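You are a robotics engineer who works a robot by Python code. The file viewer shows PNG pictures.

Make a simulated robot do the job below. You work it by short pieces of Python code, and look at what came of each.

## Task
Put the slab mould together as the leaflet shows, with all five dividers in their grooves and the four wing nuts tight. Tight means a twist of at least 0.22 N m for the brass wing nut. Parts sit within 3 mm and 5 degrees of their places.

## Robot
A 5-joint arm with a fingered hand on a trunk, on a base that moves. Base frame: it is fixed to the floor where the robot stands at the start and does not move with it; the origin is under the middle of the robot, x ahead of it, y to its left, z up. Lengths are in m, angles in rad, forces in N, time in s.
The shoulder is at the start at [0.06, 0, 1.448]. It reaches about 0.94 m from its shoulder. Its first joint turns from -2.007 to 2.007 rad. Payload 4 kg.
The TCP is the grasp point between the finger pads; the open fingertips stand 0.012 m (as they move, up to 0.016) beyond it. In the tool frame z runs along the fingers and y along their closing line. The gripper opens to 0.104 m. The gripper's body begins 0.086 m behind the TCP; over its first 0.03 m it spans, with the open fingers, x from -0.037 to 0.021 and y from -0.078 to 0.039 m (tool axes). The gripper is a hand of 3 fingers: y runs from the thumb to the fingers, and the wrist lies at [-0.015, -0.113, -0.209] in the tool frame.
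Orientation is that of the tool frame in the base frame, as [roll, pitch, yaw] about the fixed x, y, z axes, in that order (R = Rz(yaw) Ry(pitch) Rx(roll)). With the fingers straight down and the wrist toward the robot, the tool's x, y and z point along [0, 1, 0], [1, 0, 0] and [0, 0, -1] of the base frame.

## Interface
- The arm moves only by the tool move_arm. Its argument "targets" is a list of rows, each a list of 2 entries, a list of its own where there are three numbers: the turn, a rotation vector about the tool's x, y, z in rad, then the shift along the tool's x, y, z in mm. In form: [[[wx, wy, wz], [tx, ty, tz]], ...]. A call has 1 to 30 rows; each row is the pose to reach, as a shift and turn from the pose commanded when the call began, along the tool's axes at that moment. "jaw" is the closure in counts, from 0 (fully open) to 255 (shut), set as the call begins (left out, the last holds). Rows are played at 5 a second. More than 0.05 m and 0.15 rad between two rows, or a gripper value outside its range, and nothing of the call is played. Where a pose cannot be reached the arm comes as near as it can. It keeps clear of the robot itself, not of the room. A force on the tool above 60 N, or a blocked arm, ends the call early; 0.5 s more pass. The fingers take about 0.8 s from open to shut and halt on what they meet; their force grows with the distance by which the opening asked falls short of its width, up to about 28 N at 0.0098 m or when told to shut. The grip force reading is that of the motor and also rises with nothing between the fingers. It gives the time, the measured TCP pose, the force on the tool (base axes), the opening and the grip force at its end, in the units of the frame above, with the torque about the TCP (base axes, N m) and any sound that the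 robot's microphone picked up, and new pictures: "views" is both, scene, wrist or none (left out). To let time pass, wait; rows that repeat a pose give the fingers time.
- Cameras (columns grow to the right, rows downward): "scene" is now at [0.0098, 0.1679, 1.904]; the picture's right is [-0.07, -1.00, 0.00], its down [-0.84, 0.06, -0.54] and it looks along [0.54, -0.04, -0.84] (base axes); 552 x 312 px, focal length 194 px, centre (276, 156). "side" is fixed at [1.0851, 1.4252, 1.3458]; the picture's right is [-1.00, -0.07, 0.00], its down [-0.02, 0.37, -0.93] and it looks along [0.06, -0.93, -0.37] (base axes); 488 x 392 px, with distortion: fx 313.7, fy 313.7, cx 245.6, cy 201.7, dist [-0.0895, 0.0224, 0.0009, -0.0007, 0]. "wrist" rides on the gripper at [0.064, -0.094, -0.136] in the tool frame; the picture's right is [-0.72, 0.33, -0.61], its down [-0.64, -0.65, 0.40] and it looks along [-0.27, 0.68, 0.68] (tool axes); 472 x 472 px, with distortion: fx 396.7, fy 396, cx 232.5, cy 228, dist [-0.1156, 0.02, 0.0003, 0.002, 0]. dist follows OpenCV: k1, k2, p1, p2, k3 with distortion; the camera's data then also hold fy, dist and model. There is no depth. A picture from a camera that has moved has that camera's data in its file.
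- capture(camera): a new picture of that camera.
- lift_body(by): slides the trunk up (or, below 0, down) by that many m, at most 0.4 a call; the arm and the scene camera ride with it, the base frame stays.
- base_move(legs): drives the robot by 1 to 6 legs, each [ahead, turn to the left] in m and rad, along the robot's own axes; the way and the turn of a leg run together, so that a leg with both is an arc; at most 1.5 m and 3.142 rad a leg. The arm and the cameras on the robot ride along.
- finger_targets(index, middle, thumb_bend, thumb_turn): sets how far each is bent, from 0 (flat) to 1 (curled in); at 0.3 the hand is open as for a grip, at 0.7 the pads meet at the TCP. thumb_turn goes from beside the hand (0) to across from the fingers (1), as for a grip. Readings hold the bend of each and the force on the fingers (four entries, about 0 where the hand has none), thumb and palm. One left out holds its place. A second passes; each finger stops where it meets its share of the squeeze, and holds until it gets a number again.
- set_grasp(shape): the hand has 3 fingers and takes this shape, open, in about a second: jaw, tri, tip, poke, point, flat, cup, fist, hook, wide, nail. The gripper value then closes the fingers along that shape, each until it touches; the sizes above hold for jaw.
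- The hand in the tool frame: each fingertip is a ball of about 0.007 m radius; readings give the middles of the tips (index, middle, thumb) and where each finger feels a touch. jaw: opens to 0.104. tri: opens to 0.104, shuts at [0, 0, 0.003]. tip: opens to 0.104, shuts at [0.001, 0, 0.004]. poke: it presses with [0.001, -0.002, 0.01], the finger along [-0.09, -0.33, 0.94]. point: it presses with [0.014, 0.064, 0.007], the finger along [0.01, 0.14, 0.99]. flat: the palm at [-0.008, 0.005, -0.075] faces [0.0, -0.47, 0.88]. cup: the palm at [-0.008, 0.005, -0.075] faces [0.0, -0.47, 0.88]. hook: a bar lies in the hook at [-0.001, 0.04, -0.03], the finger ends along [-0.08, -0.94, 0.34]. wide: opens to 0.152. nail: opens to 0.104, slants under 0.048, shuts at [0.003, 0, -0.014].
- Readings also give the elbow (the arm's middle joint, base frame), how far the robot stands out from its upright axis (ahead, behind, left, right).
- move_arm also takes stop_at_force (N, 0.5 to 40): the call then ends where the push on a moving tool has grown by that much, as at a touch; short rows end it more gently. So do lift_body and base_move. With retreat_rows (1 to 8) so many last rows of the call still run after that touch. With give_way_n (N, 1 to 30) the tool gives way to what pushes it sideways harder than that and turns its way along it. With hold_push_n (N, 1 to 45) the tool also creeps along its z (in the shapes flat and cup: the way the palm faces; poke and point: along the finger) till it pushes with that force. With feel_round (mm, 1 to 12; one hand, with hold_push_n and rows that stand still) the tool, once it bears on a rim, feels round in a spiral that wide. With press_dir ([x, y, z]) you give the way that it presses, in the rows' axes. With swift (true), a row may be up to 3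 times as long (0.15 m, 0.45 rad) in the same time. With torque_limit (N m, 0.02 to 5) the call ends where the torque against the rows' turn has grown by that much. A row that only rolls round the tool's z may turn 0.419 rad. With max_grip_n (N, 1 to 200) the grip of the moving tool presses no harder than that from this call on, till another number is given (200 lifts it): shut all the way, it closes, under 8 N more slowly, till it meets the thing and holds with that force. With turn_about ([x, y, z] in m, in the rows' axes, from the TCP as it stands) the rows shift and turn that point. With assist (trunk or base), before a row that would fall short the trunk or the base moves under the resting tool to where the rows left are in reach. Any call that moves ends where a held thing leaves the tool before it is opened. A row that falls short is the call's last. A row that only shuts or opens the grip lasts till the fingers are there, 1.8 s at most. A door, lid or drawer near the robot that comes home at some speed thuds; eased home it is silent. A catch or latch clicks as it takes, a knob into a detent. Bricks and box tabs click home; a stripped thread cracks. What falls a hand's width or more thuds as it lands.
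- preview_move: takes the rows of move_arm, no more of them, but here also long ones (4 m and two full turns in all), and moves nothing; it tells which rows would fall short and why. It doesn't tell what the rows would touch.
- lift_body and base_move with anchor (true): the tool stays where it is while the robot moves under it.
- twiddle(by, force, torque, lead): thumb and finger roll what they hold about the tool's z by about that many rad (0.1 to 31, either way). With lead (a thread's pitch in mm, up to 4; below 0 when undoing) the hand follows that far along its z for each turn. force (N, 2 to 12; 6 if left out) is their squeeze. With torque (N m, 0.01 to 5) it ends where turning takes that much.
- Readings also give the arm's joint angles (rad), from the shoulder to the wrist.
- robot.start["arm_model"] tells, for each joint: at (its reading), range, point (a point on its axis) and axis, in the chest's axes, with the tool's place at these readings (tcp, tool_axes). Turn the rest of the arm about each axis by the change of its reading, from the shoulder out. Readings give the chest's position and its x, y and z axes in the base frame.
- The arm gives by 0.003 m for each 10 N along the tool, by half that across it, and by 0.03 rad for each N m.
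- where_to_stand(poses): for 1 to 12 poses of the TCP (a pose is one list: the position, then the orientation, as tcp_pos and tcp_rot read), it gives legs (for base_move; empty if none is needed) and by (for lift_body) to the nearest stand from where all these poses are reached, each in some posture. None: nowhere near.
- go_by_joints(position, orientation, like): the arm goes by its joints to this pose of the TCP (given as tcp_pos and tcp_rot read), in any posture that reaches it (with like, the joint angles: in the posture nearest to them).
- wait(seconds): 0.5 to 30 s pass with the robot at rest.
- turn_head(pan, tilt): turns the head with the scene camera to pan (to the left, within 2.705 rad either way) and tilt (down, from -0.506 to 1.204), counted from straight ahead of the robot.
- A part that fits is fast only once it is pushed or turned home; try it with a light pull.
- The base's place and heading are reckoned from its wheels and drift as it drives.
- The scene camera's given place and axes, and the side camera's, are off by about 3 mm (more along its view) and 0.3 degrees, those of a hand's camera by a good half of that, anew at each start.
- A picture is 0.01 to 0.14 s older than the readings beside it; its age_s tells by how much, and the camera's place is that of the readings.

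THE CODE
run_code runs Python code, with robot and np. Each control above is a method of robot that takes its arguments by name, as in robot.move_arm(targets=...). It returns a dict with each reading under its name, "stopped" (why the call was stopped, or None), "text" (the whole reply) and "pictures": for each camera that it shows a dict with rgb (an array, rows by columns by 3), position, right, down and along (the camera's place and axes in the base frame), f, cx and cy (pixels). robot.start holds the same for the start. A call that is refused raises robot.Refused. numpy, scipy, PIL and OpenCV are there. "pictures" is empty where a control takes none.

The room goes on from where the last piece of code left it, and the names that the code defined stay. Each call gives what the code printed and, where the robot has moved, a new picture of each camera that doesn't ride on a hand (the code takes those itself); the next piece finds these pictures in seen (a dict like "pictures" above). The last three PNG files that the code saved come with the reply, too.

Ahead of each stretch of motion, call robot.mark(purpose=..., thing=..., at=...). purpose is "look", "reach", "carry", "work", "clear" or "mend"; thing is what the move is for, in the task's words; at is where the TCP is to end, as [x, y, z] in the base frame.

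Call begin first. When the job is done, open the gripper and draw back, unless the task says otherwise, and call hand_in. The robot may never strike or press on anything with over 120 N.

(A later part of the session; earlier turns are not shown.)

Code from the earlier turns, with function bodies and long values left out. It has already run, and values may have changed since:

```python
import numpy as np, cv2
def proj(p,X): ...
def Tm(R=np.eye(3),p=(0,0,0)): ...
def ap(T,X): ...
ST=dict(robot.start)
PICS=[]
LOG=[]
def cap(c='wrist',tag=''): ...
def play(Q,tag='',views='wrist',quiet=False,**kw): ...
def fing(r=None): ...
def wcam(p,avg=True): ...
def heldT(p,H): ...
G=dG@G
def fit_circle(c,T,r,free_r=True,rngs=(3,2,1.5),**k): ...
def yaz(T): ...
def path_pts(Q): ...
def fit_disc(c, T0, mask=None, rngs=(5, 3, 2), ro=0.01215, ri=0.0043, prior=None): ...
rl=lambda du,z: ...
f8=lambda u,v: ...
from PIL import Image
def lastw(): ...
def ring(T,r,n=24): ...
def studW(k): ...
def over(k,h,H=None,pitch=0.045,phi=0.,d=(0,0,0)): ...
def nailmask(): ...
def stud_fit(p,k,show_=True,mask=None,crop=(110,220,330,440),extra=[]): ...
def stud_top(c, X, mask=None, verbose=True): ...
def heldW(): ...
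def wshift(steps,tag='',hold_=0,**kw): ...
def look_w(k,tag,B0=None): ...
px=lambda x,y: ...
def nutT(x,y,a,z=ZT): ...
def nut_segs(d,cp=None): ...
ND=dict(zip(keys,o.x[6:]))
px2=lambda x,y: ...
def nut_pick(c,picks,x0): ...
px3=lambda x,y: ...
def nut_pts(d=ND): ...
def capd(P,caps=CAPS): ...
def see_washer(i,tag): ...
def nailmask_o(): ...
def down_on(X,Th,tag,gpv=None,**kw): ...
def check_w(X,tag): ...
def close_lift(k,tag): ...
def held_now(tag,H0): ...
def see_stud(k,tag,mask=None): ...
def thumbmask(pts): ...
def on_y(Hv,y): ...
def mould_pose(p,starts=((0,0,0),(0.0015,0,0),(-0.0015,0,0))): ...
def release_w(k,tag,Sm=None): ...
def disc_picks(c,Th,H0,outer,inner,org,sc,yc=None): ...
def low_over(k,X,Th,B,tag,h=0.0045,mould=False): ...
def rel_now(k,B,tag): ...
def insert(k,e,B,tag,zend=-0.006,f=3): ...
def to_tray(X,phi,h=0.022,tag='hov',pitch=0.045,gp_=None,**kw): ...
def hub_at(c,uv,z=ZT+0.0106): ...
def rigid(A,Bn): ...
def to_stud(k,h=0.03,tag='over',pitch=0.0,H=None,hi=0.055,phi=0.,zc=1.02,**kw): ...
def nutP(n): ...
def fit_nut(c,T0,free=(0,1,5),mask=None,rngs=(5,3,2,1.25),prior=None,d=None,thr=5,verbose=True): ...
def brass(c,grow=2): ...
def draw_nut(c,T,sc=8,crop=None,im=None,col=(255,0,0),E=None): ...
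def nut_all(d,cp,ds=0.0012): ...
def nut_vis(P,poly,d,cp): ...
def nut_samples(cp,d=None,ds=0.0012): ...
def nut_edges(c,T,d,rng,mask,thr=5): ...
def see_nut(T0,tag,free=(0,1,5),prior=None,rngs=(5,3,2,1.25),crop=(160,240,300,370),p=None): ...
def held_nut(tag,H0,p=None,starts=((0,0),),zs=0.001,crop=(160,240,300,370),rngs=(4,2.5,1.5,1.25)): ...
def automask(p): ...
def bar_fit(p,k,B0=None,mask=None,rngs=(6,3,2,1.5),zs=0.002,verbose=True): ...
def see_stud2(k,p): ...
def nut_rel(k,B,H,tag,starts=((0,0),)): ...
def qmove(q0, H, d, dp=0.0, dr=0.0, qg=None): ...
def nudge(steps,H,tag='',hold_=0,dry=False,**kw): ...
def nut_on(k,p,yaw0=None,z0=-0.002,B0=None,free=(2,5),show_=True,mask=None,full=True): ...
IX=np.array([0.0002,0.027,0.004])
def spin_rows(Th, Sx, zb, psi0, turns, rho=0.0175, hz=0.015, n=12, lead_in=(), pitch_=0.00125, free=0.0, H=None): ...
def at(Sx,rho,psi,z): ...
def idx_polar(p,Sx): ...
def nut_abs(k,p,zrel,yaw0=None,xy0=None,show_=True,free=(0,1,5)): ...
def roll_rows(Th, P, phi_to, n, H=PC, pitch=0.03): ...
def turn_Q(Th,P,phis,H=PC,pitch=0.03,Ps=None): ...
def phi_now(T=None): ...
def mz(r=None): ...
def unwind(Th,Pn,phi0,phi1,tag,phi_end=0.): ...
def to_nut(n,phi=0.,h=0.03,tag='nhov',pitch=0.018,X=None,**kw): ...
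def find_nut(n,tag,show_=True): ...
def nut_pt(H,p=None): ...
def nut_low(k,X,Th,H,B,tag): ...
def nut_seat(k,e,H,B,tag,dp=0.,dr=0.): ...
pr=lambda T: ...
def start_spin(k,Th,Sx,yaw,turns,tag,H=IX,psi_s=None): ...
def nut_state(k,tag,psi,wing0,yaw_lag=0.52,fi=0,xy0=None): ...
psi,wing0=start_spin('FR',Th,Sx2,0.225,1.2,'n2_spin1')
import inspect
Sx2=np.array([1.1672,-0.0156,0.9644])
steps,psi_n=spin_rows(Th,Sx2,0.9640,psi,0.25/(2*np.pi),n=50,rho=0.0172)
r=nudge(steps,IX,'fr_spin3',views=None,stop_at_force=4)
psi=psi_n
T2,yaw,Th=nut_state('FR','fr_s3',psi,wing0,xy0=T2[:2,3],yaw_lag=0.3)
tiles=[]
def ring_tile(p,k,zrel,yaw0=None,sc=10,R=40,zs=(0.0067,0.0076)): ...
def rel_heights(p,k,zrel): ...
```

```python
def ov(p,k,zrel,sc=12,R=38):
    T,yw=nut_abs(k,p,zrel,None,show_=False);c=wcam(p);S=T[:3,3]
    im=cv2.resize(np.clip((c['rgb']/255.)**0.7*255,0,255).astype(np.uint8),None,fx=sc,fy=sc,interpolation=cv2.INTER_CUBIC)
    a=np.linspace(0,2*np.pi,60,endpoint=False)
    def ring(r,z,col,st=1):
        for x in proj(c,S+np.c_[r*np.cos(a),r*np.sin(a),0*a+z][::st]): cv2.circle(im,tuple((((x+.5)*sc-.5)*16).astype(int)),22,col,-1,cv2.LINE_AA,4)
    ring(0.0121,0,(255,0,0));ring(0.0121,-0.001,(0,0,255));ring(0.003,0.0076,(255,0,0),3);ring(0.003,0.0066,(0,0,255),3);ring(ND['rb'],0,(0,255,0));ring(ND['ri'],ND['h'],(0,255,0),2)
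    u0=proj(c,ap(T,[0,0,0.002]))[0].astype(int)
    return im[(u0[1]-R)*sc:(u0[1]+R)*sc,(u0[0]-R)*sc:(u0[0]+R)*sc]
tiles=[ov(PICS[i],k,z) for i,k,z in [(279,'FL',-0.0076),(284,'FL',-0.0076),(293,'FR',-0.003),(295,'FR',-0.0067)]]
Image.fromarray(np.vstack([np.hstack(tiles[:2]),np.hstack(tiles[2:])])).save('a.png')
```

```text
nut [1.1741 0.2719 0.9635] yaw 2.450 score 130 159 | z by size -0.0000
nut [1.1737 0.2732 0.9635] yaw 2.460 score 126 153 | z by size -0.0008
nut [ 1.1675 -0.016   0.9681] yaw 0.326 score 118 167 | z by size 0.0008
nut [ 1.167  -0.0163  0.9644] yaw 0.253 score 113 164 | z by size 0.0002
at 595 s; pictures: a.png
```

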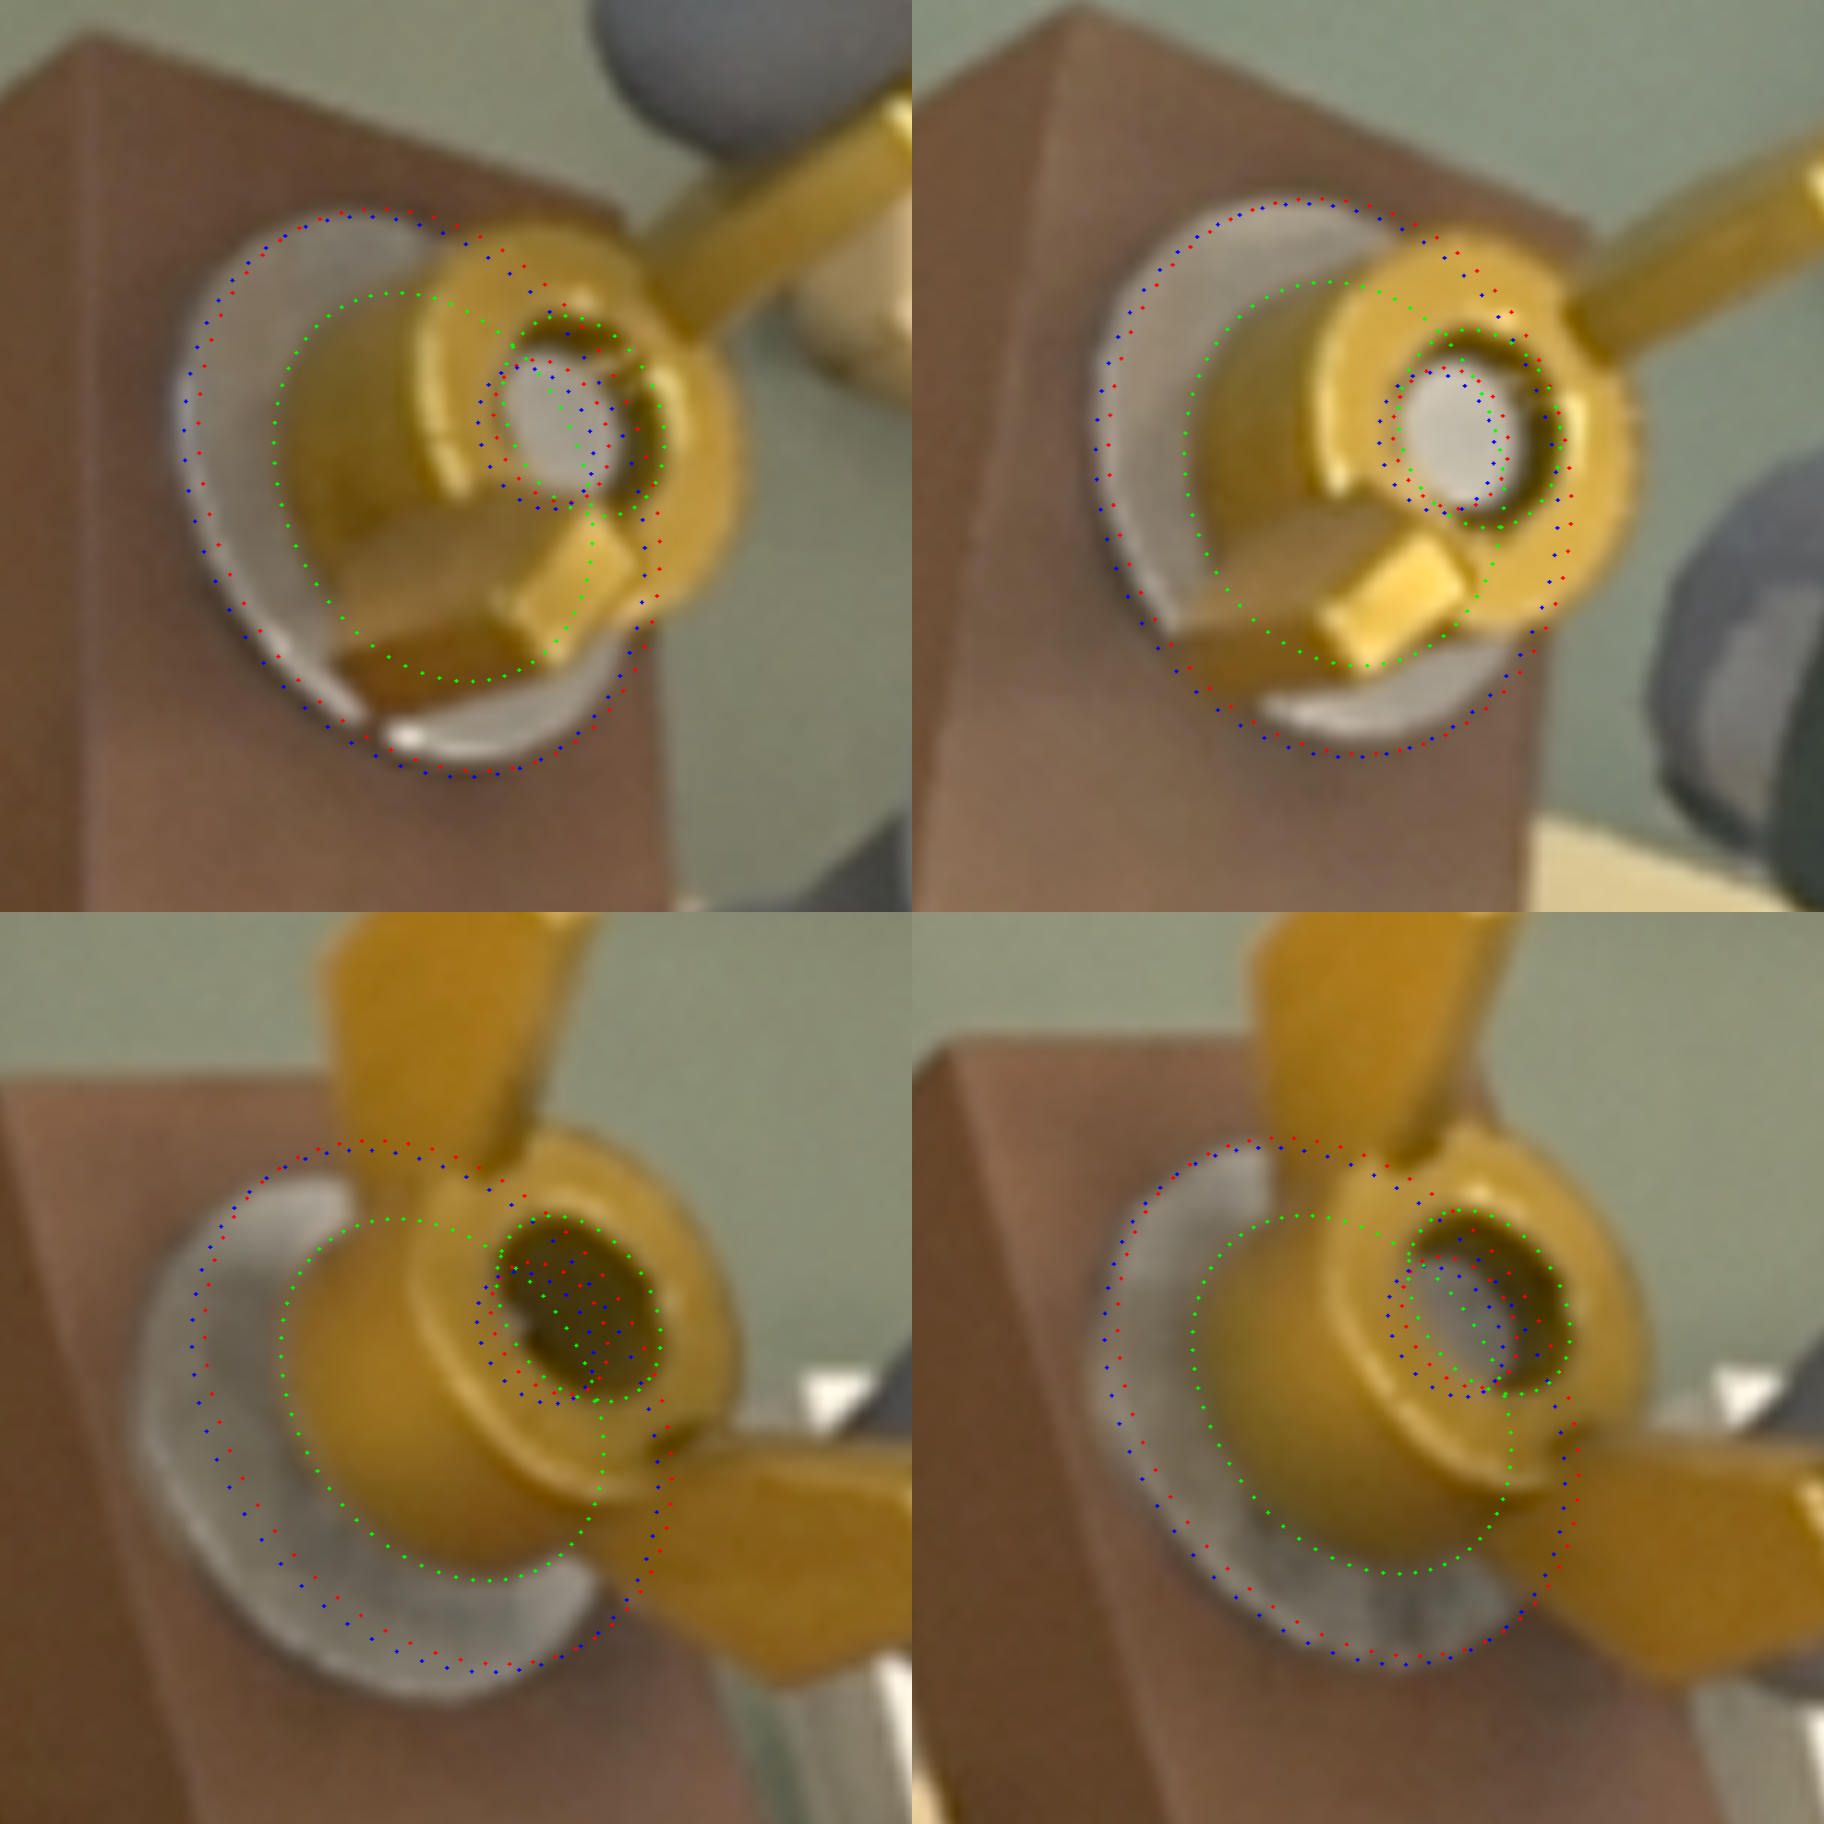

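```python
print(type(LOG),len(LOG),type(LOG[-1]))
for l in LOG[-48:]:
    tag,s=(l[0],l[1]) if isinstance(l,tuple) else (l.get('tag'),l)
    try: print(tag,round(s['time_s'],1),s.get('stopped'),np.round(G[:3,:3]@np.array(s['wrist_force']),1),np.round(s['wrist_torque'],2),s.get('opening'),[s[k] for k in s if 'open' in k or 'grip' in k or 'finger force' in k or 'sound' in k])
    except Exception as e: print(tag,e)
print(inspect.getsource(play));print(ST['text'])
```

```text
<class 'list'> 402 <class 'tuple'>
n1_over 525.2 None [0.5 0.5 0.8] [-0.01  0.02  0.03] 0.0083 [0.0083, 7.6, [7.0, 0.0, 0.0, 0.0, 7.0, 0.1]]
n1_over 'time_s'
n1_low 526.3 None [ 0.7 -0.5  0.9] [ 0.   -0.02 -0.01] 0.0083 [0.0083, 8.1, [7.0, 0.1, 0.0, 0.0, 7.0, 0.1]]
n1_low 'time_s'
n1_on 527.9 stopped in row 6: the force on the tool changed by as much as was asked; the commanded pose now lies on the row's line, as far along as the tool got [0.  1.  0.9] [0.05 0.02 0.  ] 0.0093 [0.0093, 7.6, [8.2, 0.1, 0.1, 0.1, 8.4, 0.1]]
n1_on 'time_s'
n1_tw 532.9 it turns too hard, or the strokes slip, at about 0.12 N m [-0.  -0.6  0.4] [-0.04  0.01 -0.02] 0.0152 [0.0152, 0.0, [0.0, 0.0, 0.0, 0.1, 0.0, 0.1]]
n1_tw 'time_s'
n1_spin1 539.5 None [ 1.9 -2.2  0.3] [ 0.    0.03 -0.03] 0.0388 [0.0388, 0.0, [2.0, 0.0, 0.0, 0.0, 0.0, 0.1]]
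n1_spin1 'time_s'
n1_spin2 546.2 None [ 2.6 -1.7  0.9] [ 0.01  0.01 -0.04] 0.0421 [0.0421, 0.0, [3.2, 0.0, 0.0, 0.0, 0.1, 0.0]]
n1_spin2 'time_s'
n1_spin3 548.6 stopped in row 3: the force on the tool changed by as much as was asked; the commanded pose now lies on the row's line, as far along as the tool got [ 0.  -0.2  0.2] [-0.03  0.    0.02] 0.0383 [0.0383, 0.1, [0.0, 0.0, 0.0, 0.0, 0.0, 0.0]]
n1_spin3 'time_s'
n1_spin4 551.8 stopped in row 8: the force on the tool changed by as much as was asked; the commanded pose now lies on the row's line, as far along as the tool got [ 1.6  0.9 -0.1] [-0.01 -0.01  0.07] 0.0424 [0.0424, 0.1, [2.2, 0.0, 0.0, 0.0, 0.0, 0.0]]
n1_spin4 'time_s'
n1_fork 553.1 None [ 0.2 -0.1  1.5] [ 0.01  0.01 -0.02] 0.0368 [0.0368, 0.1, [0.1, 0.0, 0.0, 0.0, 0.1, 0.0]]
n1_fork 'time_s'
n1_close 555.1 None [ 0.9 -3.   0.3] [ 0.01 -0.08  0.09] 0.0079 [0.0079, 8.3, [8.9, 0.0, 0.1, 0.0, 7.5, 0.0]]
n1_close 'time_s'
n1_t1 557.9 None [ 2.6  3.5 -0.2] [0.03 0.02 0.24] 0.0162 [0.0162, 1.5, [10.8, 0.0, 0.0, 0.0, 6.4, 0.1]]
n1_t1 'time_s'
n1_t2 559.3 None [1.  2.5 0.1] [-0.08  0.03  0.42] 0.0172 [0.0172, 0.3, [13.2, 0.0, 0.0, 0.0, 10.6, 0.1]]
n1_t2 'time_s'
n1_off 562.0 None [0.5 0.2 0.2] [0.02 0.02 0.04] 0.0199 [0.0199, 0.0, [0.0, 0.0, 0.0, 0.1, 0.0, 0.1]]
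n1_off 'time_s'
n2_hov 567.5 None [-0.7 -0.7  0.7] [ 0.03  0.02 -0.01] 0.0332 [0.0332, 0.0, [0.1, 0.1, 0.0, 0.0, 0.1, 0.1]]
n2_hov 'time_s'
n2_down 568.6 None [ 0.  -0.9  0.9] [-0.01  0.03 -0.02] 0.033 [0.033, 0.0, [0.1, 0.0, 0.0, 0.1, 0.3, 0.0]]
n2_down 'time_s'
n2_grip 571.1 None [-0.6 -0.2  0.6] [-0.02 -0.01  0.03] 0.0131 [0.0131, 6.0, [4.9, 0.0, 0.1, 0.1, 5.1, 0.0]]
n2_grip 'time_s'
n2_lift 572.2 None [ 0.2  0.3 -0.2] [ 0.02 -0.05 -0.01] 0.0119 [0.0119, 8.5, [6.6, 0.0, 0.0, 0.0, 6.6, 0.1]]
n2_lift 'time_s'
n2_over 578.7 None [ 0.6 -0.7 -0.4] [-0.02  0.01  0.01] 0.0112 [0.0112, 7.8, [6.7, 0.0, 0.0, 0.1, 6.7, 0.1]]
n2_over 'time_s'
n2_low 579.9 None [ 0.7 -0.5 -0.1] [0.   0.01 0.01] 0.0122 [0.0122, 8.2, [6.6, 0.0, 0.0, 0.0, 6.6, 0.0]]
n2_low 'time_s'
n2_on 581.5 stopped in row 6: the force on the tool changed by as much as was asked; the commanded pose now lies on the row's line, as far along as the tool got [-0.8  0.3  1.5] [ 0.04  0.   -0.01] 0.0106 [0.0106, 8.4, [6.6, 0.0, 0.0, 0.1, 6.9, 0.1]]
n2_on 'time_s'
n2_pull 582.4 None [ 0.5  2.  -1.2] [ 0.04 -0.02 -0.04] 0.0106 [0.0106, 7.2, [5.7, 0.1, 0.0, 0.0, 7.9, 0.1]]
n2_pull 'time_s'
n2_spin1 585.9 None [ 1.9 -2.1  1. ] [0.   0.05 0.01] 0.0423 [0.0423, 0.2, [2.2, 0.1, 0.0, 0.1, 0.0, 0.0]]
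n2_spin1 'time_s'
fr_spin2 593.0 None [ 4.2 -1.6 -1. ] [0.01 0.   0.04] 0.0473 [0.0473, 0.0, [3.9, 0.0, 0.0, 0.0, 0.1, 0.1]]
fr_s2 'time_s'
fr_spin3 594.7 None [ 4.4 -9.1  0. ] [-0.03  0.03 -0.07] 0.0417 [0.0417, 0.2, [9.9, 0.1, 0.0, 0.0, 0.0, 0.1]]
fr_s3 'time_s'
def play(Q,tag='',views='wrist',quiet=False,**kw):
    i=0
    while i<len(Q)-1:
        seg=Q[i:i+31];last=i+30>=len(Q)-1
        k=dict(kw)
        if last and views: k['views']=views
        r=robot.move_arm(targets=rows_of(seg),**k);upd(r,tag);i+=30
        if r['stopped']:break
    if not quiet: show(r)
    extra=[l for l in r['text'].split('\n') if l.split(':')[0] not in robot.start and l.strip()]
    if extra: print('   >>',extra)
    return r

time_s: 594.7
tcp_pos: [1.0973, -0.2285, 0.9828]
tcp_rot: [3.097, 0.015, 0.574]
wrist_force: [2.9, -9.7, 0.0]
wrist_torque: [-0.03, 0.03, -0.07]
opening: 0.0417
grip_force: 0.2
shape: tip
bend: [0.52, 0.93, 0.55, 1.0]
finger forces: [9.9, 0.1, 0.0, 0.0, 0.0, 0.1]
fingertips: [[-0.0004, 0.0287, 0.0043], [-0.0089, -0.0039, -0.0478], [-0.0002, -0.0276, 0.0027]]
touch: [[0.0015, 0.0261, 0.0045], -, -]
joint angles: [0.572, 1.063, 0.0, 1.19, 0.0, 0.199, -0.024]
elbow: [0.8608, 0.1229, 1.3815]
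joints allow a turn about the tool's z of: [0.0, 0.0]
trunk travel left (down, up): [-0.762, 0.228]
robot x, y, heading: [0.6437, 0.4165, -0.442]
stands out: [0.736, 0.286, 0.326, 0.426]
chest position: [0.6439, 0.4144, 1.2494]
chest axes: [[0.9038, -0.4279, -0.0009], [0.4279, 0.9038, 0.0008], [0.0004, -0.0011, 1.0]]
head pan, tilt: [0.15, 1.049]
at 595 s; pictures: none, as the robot has not moved
```

```python
def twist(p,T,fi=0):
    s=p['st'];Tt=heldT(p,np.eye(4));F=G[:3,:3]@np.array(s['wrist_force']);tc=s['touch'][fi]
    if tc is None: print('no touch');return 0
    r_=ap(Tt,tc)-T[:3,3];m=r_[0]*F[1]-r_[1]*F[0]
    print('contact r %.4f h %.4f F'%(np.hypot(*r_[:2]),r_[2]),F.round(1),'ff',s['finger forces'],'twist %.3f'%m);return m
twist(lastw(),T2)
nd=np.array([np.cos(yaw-np.pi/2),np.sin(yaw-np.pi/2),0])
r=nudge([(nd*0.0025,2)],IX,'fr_push1',hold_=3,views=None);fing(r)
T2,yaw,Th=nut_state('FR','fr_p1',psi,wing0,xy0=T2[:2,3],yaw_lag=0.3);twist(lastw(),T2)
```

```text
contact r 0.0164 h 0.0146 F [ 4.4 -9.1  0. ] ff [9.9, 0.1, 0.0, 0.0, 0.0, 0.1] twist 0.166
t 596.2 stop None | tcpW [ 1.1326 -0.0049  0.9827] y [ 0.6664 -0.7442  0.0456] z [ 0.0192 -0.044  -0.9988] | F [  6.0968 -11.1946  -0.6   ] M [-0.0266 -0.0244 -0.11  ] open 0.0408 grip 0.0 | q [ 0.572  1.056  1.199  0.194 -0.024] base [ 0.586   0.5631 -0.2874] chest z 1.2494
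   >> ['mean force: [3.8, -11.72, -0.16]', 'touch: [[0.0015, 0.0253, 0.0038], -, -]', "joints allow a turn about the tool's z of: [0.0, 0.0]"]
bend [0.53, 0.93, 0.55, 1.0] ff [12.2, 0.0, 0.0, 0.1, 0.0, 0.0] tips [[0.0001, 0.0279, 0.0035], [-0.0089, -0.0039, -0.0478], [-0.0002, -0.0276, 0.0027]] touch [[0.0015, 0.0253, 0.0038], None, None]
nut [ 1.167  -0.0163  0.9644] yaw -2.992 score 124 168 | z by size -0.0001
turned 25.21 zrel -0.0067 finger rho 0.0180 psi-yaw 0.40 h 0.0159
contact r 0.0174 h 0.0155 F [  6.1 -11.2  -0.6] ff [12.2, 0.0, 0.0, 0.1, 0.0, 0.0] twist 0.220
at 596 s; pictures: scene, side, a.png
```

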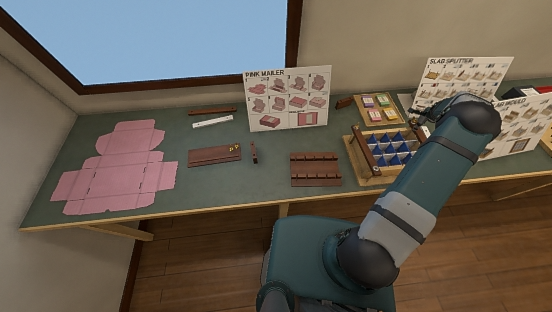

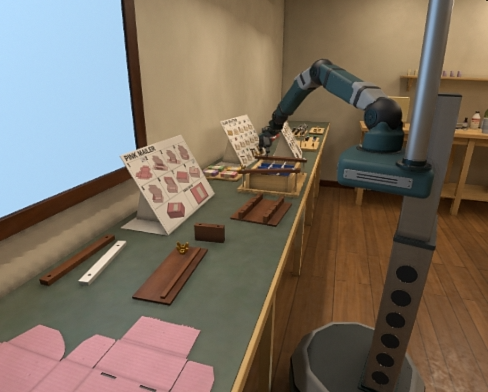

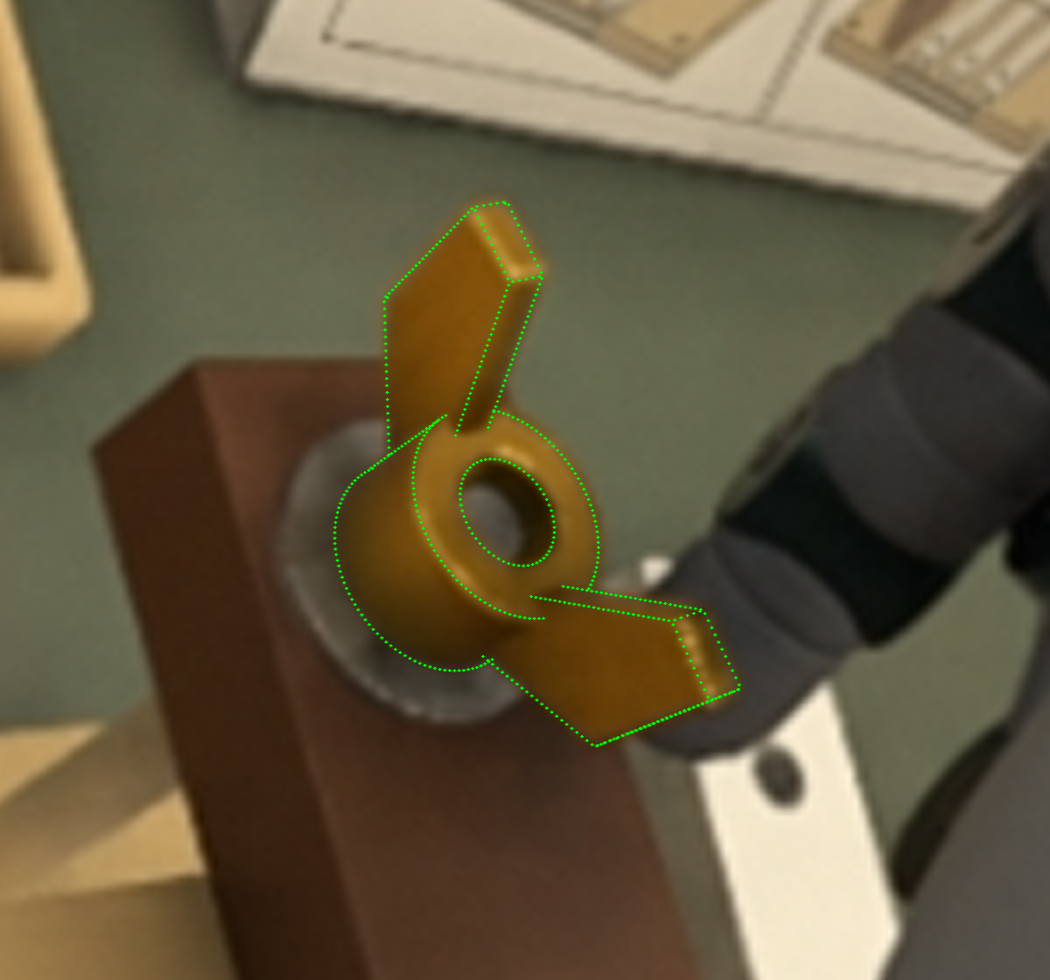

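```python
a_=yaw-np.pi/2-0.28
nd=np.array([np.cos(a_),np.sin(a_),0])
r=nudge([(nd*0.0045,3)],IX,'fr_push2',hold_=3,views=None);fing(r)
T2,yaw,Th=nut_state('FR','fr_p2',psi,wing0,xy0=T2[:2,3],yaw_lag=0.55);twist(lastw(),T2)
```

```text
t 597.6 stop None | tcpW [ 1.1332 -0.003   0.9817] y [ 0.6686 -0.7422  0.0466] z [ 0.0208 -0.044  -0.9988] | F [  6.0366 -15.3535  -0.7   ] M [-0.025  -0.0343 -0.18  ] open 0.0402 grip 0.1 | q [ 0.571  1.052  1.21   0.185 -0.024] base [ 0.586   0.5631 -0.2874] chest z 1.2486
   >> ['mean force: [2.26, -15.75, -0.52]', 'touch: [[0.001, 0.0249, 0.0042], -, -]', "joints allow a turn about the tool's z of: [0.0, 0.0]"]
bend [0.53, 0.93, 0.55, 1.0] ff [15.6, 0.0, 0.0, 0.0, 0.0, 0.1] tips [[-0.0007, 0.0275, 0.0045], [-0.0089, -0.0039, -0.0478], [-0.0002, -0.0276, 0.0027]] touch [[0.001, 0.0249, 0.0042], None, None]
nut [ 1.1668 -0.0153  0.9643] yaw -3.076 score 127 172 | z by size -0.0011
turned 25.29 zrel -0.0068 finger rho 0.0181 psi-yaw 0.45 h 0.0141
contact r 0.0172 h 0.0142 F [  6.  -15.4  -0.7] ff [15.6, 0.0, 0.0, 0.0, 0.0, 0.1] twist 0.284
at 598 s; pictures: scene, side, a.png
```

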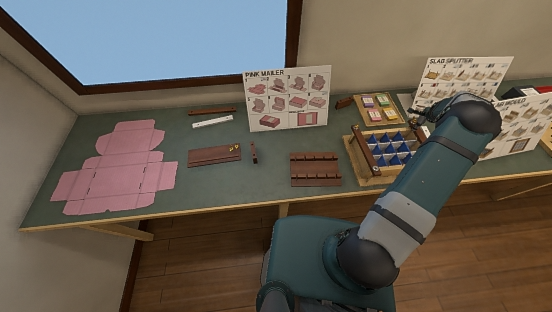

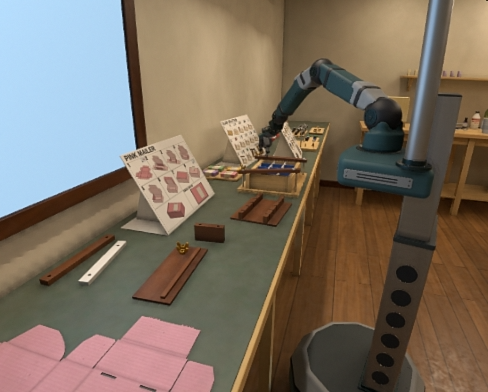

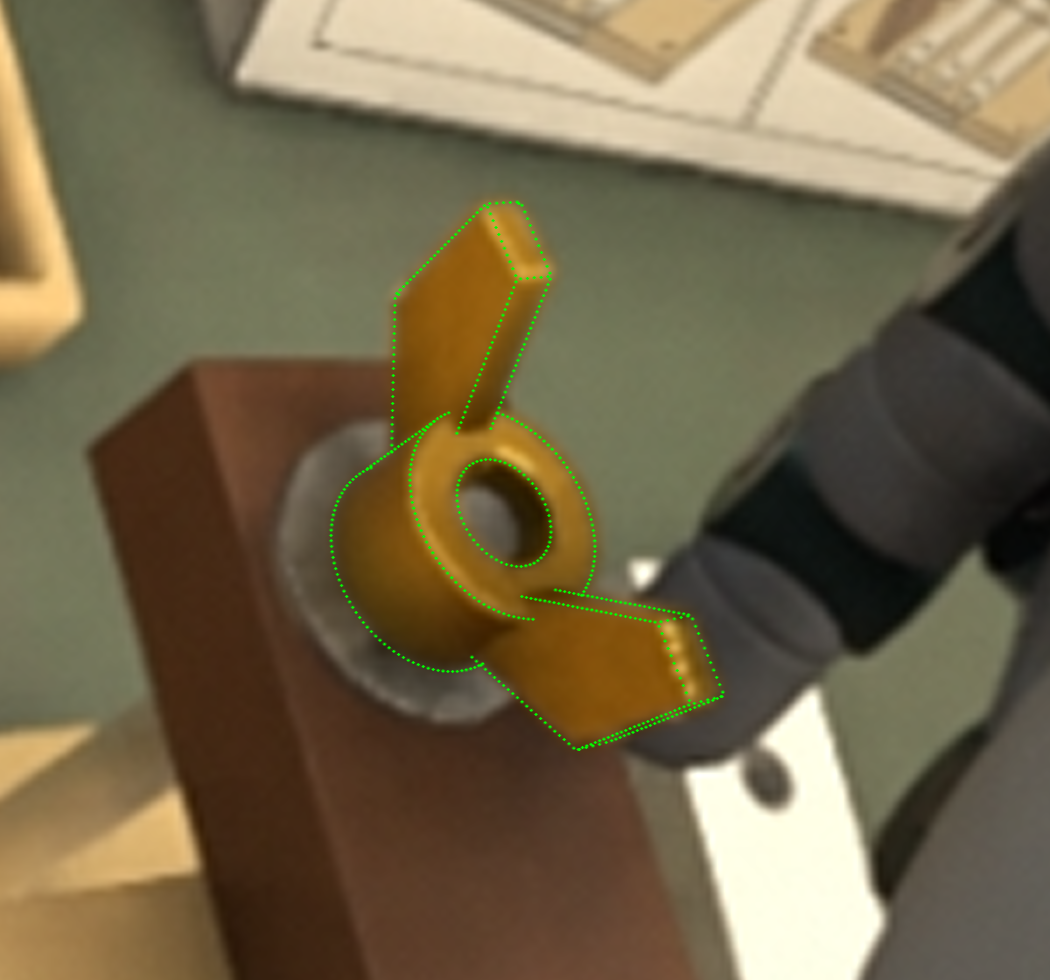

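```python
a_=yaw-np.pi/2-0.15
nd=np.array([np.cos(a_),np.sin(a_),0])
r=nudge([(nd*0.004,3)],IX,'fr_push3',hold_=3,views=None);fing(r)
T2,yaw,Th=nut_state('FR','fr_p3',psi,wing0,xy0=T2[:2,3],yaw_lag=0.6);twist(lastw(),T2)
```

```text
t 599.1 stop None | tcpW [1.1335 0.0025 0.9811] y [ 0.6724 -0.7388  0.0466] z [ 0.0195 -0.0452 -0.9988] | F [  6.2252 -14.6156  -0.1   ] M [-0.0593 -0.0092 -0.14  ] open 0.0391 grip 0.1 | q [ 0.565  1.042  1.23   0.173 -0.024] base [ 0.586   0.5631 -0.2874] chest z 1.2486
   >> ['mean force: [3.27, -15.83, -0.11]', 'touch: [[0.0031, 0.0226, 0.0041], -, -]', "joints allow a turn about the tool's z of: [0.0, 0.0]"]
bend [0.55, 0.93, 0.55, 1.0] ff [14.1, 0.1, 0.1, 0.1, 0.1, 0.0] tips [[0.0008, 0.0262, 0.005], [-0.0089, -0.0039, -0.0478], [-0.0002, -0.0276, 0.0027]] touch [[0.0031, 0.0226, 0.0041], None, None]
nut [ 1.1663 -0.0135  0.9643] yaw 2.913 score 45 80 | z by size 0.0009
turned 25.59 zrel -0.0068 finger rho 0.0153 psi-yaw 0.48 h 0.0134
contact r 0.0155 h 0.0141 F [  6.2 -14.6  -0.1] ff [14.1, 0.1, 0.1, 0.1, 0.1, 0.0] twist 0.224
at 600 s; pictures: scene, side, a.png
```

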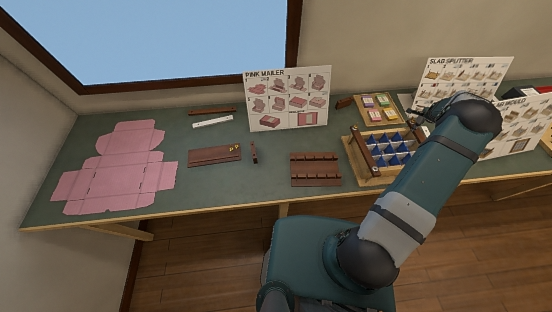

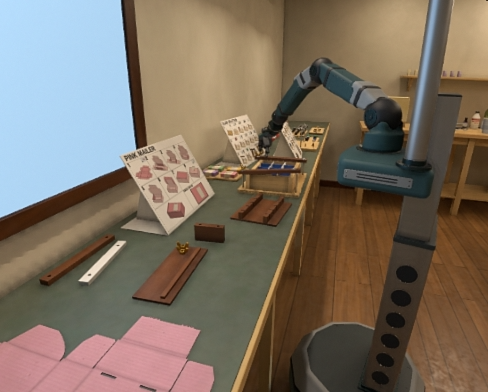

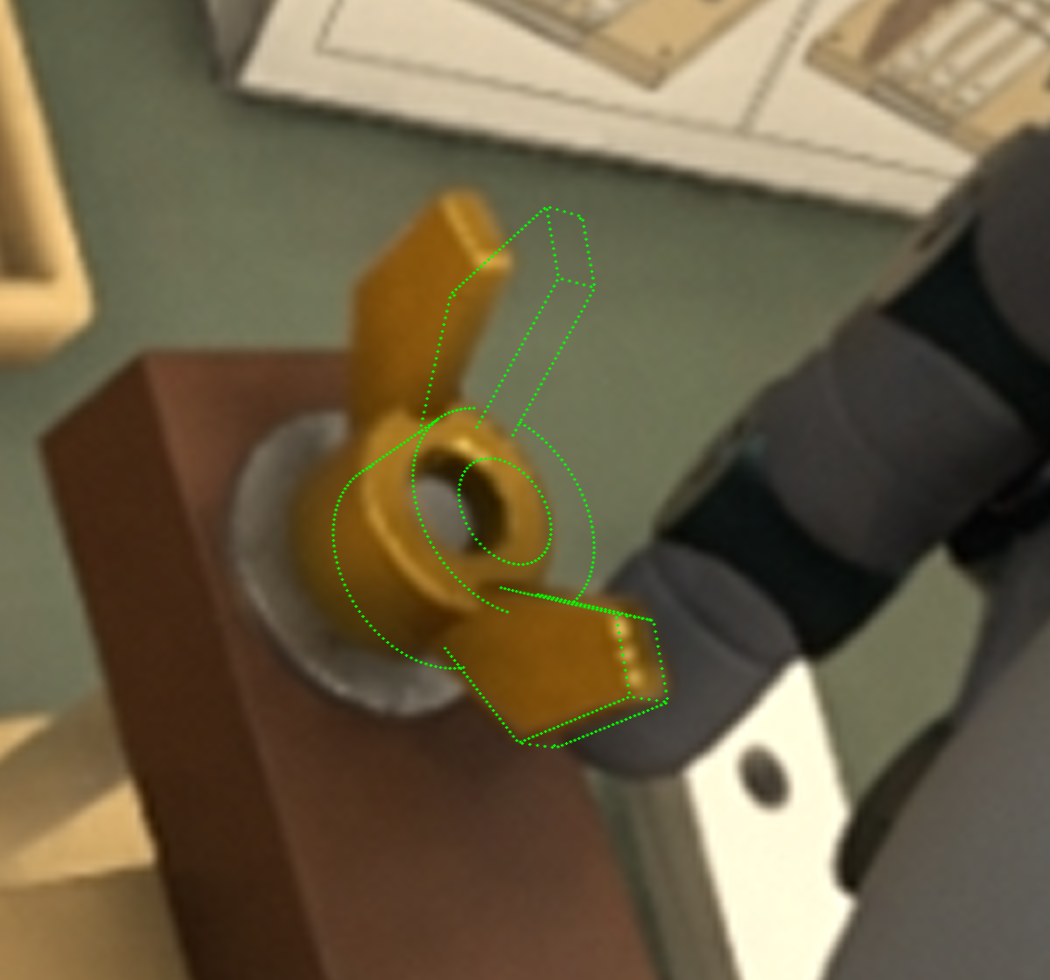

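```python
T2,yaw=nut_abs('FR',lastw(),-0.0068,-3.08,(1.166,-0.0105));twist(lastw(),T2)
a_=-3.08-np.pi/2
nd=np.array([np.cos(a_),np.sin(a_),0])
r=nudge([(np.array([0,0,-0.003])+nd*0.0005,2),(np.array([0,0,-0.004])+nd*0.0025,2)],IX,'fr_push4',hold_=3,views=None);fing(r)
p=cap('wrist','fr_p4');T2,yaw=nut_abs('FR',p,-0.0068,-3.12,T2[:2,3]);twist(p,T2)
```

```text
nut [ 1.1672 -0.0092  0.9643] yaw -3.104 score 123 170 | z by size -0.0010
contact r 0.0168 h 0.0141 F [  6.2 -14.6  -0.1] ff [14.1, 0.1, 0.1, 0.1, 0.1, 0.0] twist 0.263
t 604.8 stop None | tcpW [1.1316 0.005  0.9812] y [ 0.6721 -0.7385  0.0536] z [ 0.0257 -0.049  -0.9985] | F [  3.3906 -15.2599   4.1   ] M [-0.1109 -0.0679 -0.22  ] open 0.0381 grip 0.1 | q [ 0.565  1.04   1.243  0.159 -0.023] base [ 0.586   0.5631 -0.2874] chest z 1.2486
   >> ['mean force: [1.16, -14.61, 3.79]', 'touch: [[0.0018, 0.0252, 0.0041], -, -]', "joints allow a turn about the tool's z of: [0.0, 0.0]"]
bend [0.53, 0.93, 0.55, 1.0] ff [14.7, 0.0, 0.1, 0.1, 0.1, 0.0] tips [[-0.0005, 0.0283, 0.0051], [-0.0089, -0.0039, -0.0478], [-0.0002, -0.0276, 0.0027]] touch [[0.0018, 0.0252, 0.0041], None, None]
nut [ 1.1672 -0.0093  0.9643] yaw -3.124 score 120 174 | z by size 0.0002
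contact r 0.0171 h 0.0146 F [  3.4 -15.3   4.1] ff [14.7, 0.0, 0.1, 0.1, 0.1, 0.0] twist 0.268
at 606 s; pictures: scene, side, a.png
```

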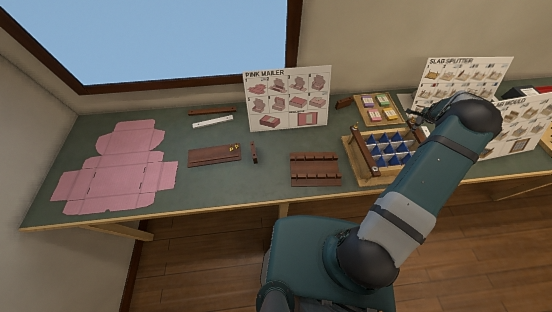

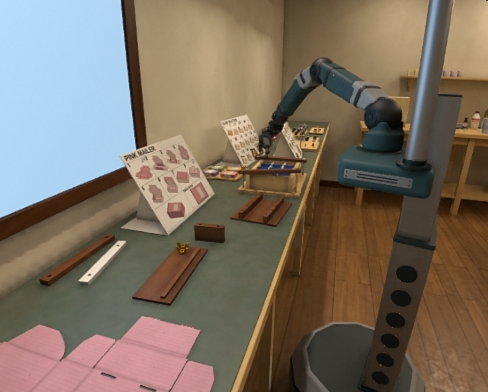

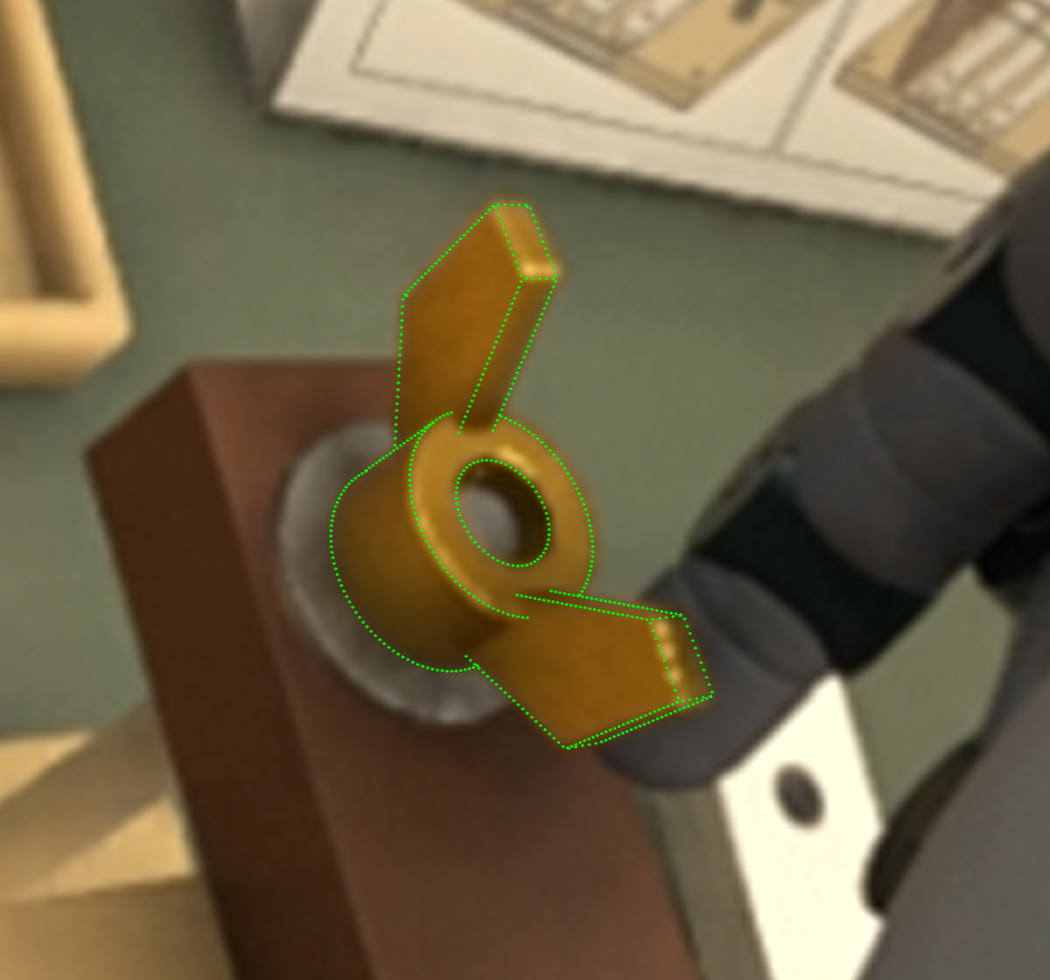

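```python
a_=yaw-np.pi/2-0.05
nd=np.array([np.cos(a_),np.sin(a_),0])
r=nudge([(np.array([0,0,-0.002])+nd*0.001,1),(np.array([0,0,-0.003])+nd*0.0035,2)],IX,'fr_push5',hold_=3,views=None);fing(r)
p=cap('wrist','fr_p5');T2,yaw=nut_abs('FR',p,-0.0068,-3.17,T2[:2,3]);twist(p,T2)
```

```text
t 610.1 stop None | tcpW [1.1323 0.0046 0.9809] y [ 0.6705 -0.7398  0.0556] z [ 0.0284 -0.0492 -0.9984] | F [  3.1276 -16.819    6.8   ] M [-0.1084 -0.1485 -0.27  ] open 0.0392 grip 0.1 | q [ 0.564  1.037  1.253  0.15  -0.021] base [ 0.586   0.5631 -0.2874] chest z 1.2486
   >> ['mean force: [1.46, -17.41, 6.5]', 'touch: [[0.0023, 0.0253, 0.0037], -, -]', "joints allow a turn about the tool's z of: [0.0, 0.0]"]
bend [0.53, 0.93, 0.55, 1.0] ff [17.4, 0.0, 0.1, 0.0, 0.1, 0.0] tips [[-0.0018, 0.0281, 0.0037], [-0.0089, -0.0039, -0.0478], [-0.0002, -0.0276, 0.0027]] touch [[0.0023, 0.0253, 0.0037], None, None]
nut [ 1.168  -0.0099  0.9643] yaw 3.115 score 124 173 | z by size -0.0002
contact r 0.0173 h 0.0140 F [  3.1 -16.8   6.8] ff [17.4, 0.0, 0.1, 0.0, 0.1, 0.0] twist 0.296
at 611 s; pictures: scene, side, a.png
```

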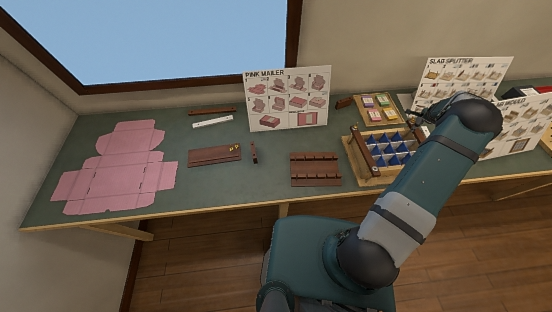

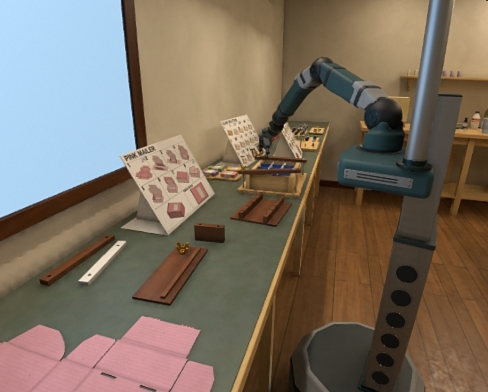

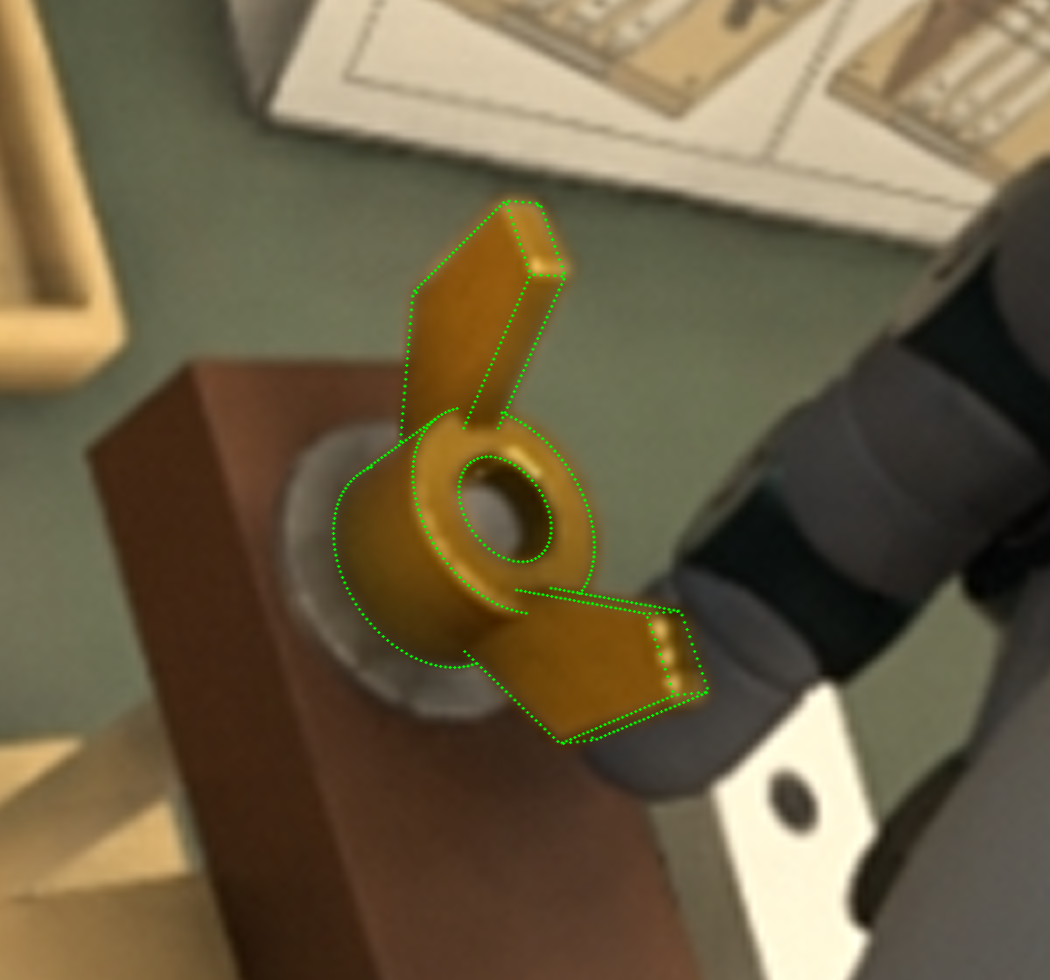

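```python
tiles=[]
for i in range(277,285):
    p=PICS[i];print(i,p['tag'],end=' ');T_,yw=nut_abs('FL',p,-0.0076,None,(1.174,0.272),show_=False);c=wcam(p)
    Tt=heldT(p,np.eye(4));s=p['st']
    for fi in (0,2):
        P_=ap(Tt,s['fingertips'][fi])-T_[:3,3];print('    f%d rho %.4f ang %.2f h %.4f'%(fi,np.hypot(*P_[:2]),np.arctan2(P_[1],P_[0]),P_[2]),'touch',None if s['touch'][fi] is None else (ap(Tt,s['touch'][fi])-T_[:3,3]).round(4),s['finger forces'][0 if fi==0 else 4])
    u0=proj(c,ap(T_,[0,0,.01]))[0].astype(int)
    im=draw_nut(c,T_,4,col=(0,255,0),crop=(u0[0]-60,u0[1]-60,u0[0]+60,u0[1]+60));t=np.zeros((480,480,3),np.uint8);t[:im.shape[0],:im.shape[1]]=im;tiles.append(t)
Image.fromarray(np.vstack([np.hstack(tiles[:4]),np.hstack(tiles[4:])])).save('a.png')
```

```text
277 n1_spin2 nut [1.1754 0.2711 0.9635] yaw 0.347 score 128 173 | z by size 0.0021
    f0 rho 0.0184 ang -2.19 h 0.0155 touch [-0.012  -0.0103  0.0159] 3.2
    f2 rho 0.0641 ang 2.90 h 0.0154 touch None 0.1
278 n1_spin3 nut [1.174  0.2719 0.9635] yaw 2.204 score 67 89 | z by size 0.0005
Traceback (most recent call last):
  File "code363", line 6, in <module>
    P_=ap(Tt,s['fingertips'][fi])-T_[:3,3];print('    f%d rho %.4f ang %.2f h %.4f'%(fi,np.hypot(*P_[:2]),np.arctan2(P_[1],P_[0]),P_[2]),'touch',None if s['touch'][fi] is None else (ap(Tt,s['touch'][fi])-T_[:3,3]).round(4),s['finger forces'][0 if fi==0 else 4])
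                                                                                                                                                         ~^^^^^^^^^
KeyError: 'touch'
at 611 s; pictures: none, as the robot has not moved
```

```python
tiles=[]
for i in range(277,285):
    p=PICS[i];print(i,p['tag'],end=' ');T_,yw=nut_abs('FL',p,-0.0076,None,(1.174,0.272),show_=False);c=wcam(p)
    Tt=heldT(p,np.eye(4));s=p['st'];tc=s.get('touch') or [None]*3
    for fi in (0,2):
        P_=ap(Tt,s['fingertips'][fi])-T_[:3,3];print('    f%d rho %.4f ang %.2f h %.4f'%(fi,np.hypot(*P_[:2]),np.arctan2(P_[1],P_[0]),P_[2]),'touch',None if tc[fi] is None else (ap(Tt,tc[fi])-T_[:3,3]).round(4),s['finger forces'][0 if fi==0 else 4])
    u0=proj(c,ap(T_,[0,0,.01]))[0].astype(int)
    im=draw_nut(c,T_,4,col=(0,255,0),crop=(u0[0]-60,u0[1]-60,u0[0]+60,u0[1]+60));t=np.zeros((480,480,3),np.uint8);t[:im.shape[0],:im.shape[1]]=im;tiles.append(t)
Image.fromarray(np.vstack([np.hstack(tiles[:4]),np.hstack(tiles[4:])])).save('a.png')
```

```text
277 n1_spin2 nut [1.1754 0.2711 0.9635] yaw 0.347 score 128 173 | z by size 0.0021
    f0 rho 0.0184 ang -2.19 h 0.0155 touch [-0.012  -0.0103  0.0159] 3.2
    f2 rho 0.0641 ang 2.90 h 0.0154 touch None 0.1
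278 n1_spin3 nut [1.174  0.2719 0.9635] yaw 2.204 score 67 89 | z by size 0.0005
    f0 rho 0.0195 ang 2.92 h 0.0159 touch None 0.0
    f2 rho 0.0727 ang 2.73 h 0.0151 touch None 0.0
279 n1_spin4 nut [1.1741 0.2719 0.9635] yaw 2.450 score 131 159 | z by size -0.0000
    f0 rho 0.0187 ang -0.36 h 0.0151 touch [ 0.0142 -0.0114  0.016 ] 2.2
    f2 rho 0.0401 ang 2.59 h 0.0145 touch None 0.0
280 n1_fork nut [1.1748 0.2715 0.9635] yaw 2.464 score 123 162 | z by size 0.0005
    f0 rho 0.0274 ang -0.16 h 0.0131 touch None 0.1
    f2 rho 0.0281 ang 2.96 h 0.0132 touch None 0.1
281 n1_close nut [1.174  0.2728 0.9635] yaw 2.560 score 46 70 | z by size 0.0005
    f0 rho 0.0128 ang -0.25 h 0.0113 touch [ 0.0086 -0.0028  0.0103] 8.9
    f2 rho 0.0133 ang -2.95 h 0.0132 touch [-0.0115  0.0029  0.0158] 7.5
282 n1_t1 nut [1.174  0.272  0.9635] yaw 2.452 score 98 130 | z by size -0.0005
    f0 rho 0.0149 ang -0.29 h 0.0128 touch [ 0.0121 -0.0076  0.013 ] 10.8
    f2 rho 0.0186 ang 2.90 h 0.0132 touch [-0.0161  0.0082  0.0147] 6.4
283 n1_t2 nut [1.1743 0.2711 0.9635] yaw 2.452 score 94 134 | z by size -0.0010
    f0 rho 0.0150 ang -0.32 h 0.0139 touch [ 0.0137 -0.0099  0.0188] 13.2
    f2 rho 0.0193 ang 2.85 h 0.0127 touch [-0.0162  0.0095  0.0134] 10.6
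284 n1_off nut [1.1737 0.2732 0.9635] yaw 2.460 score 126 153 | z by size -0.0008
    f0 rho 0.0155 ang -0.51 h 0.0447 touch None 0.0
    f2 rho 0.0160 ang 2.96 h 0.0444 touch None 0.0
at 611 s; pictures: a.png
```

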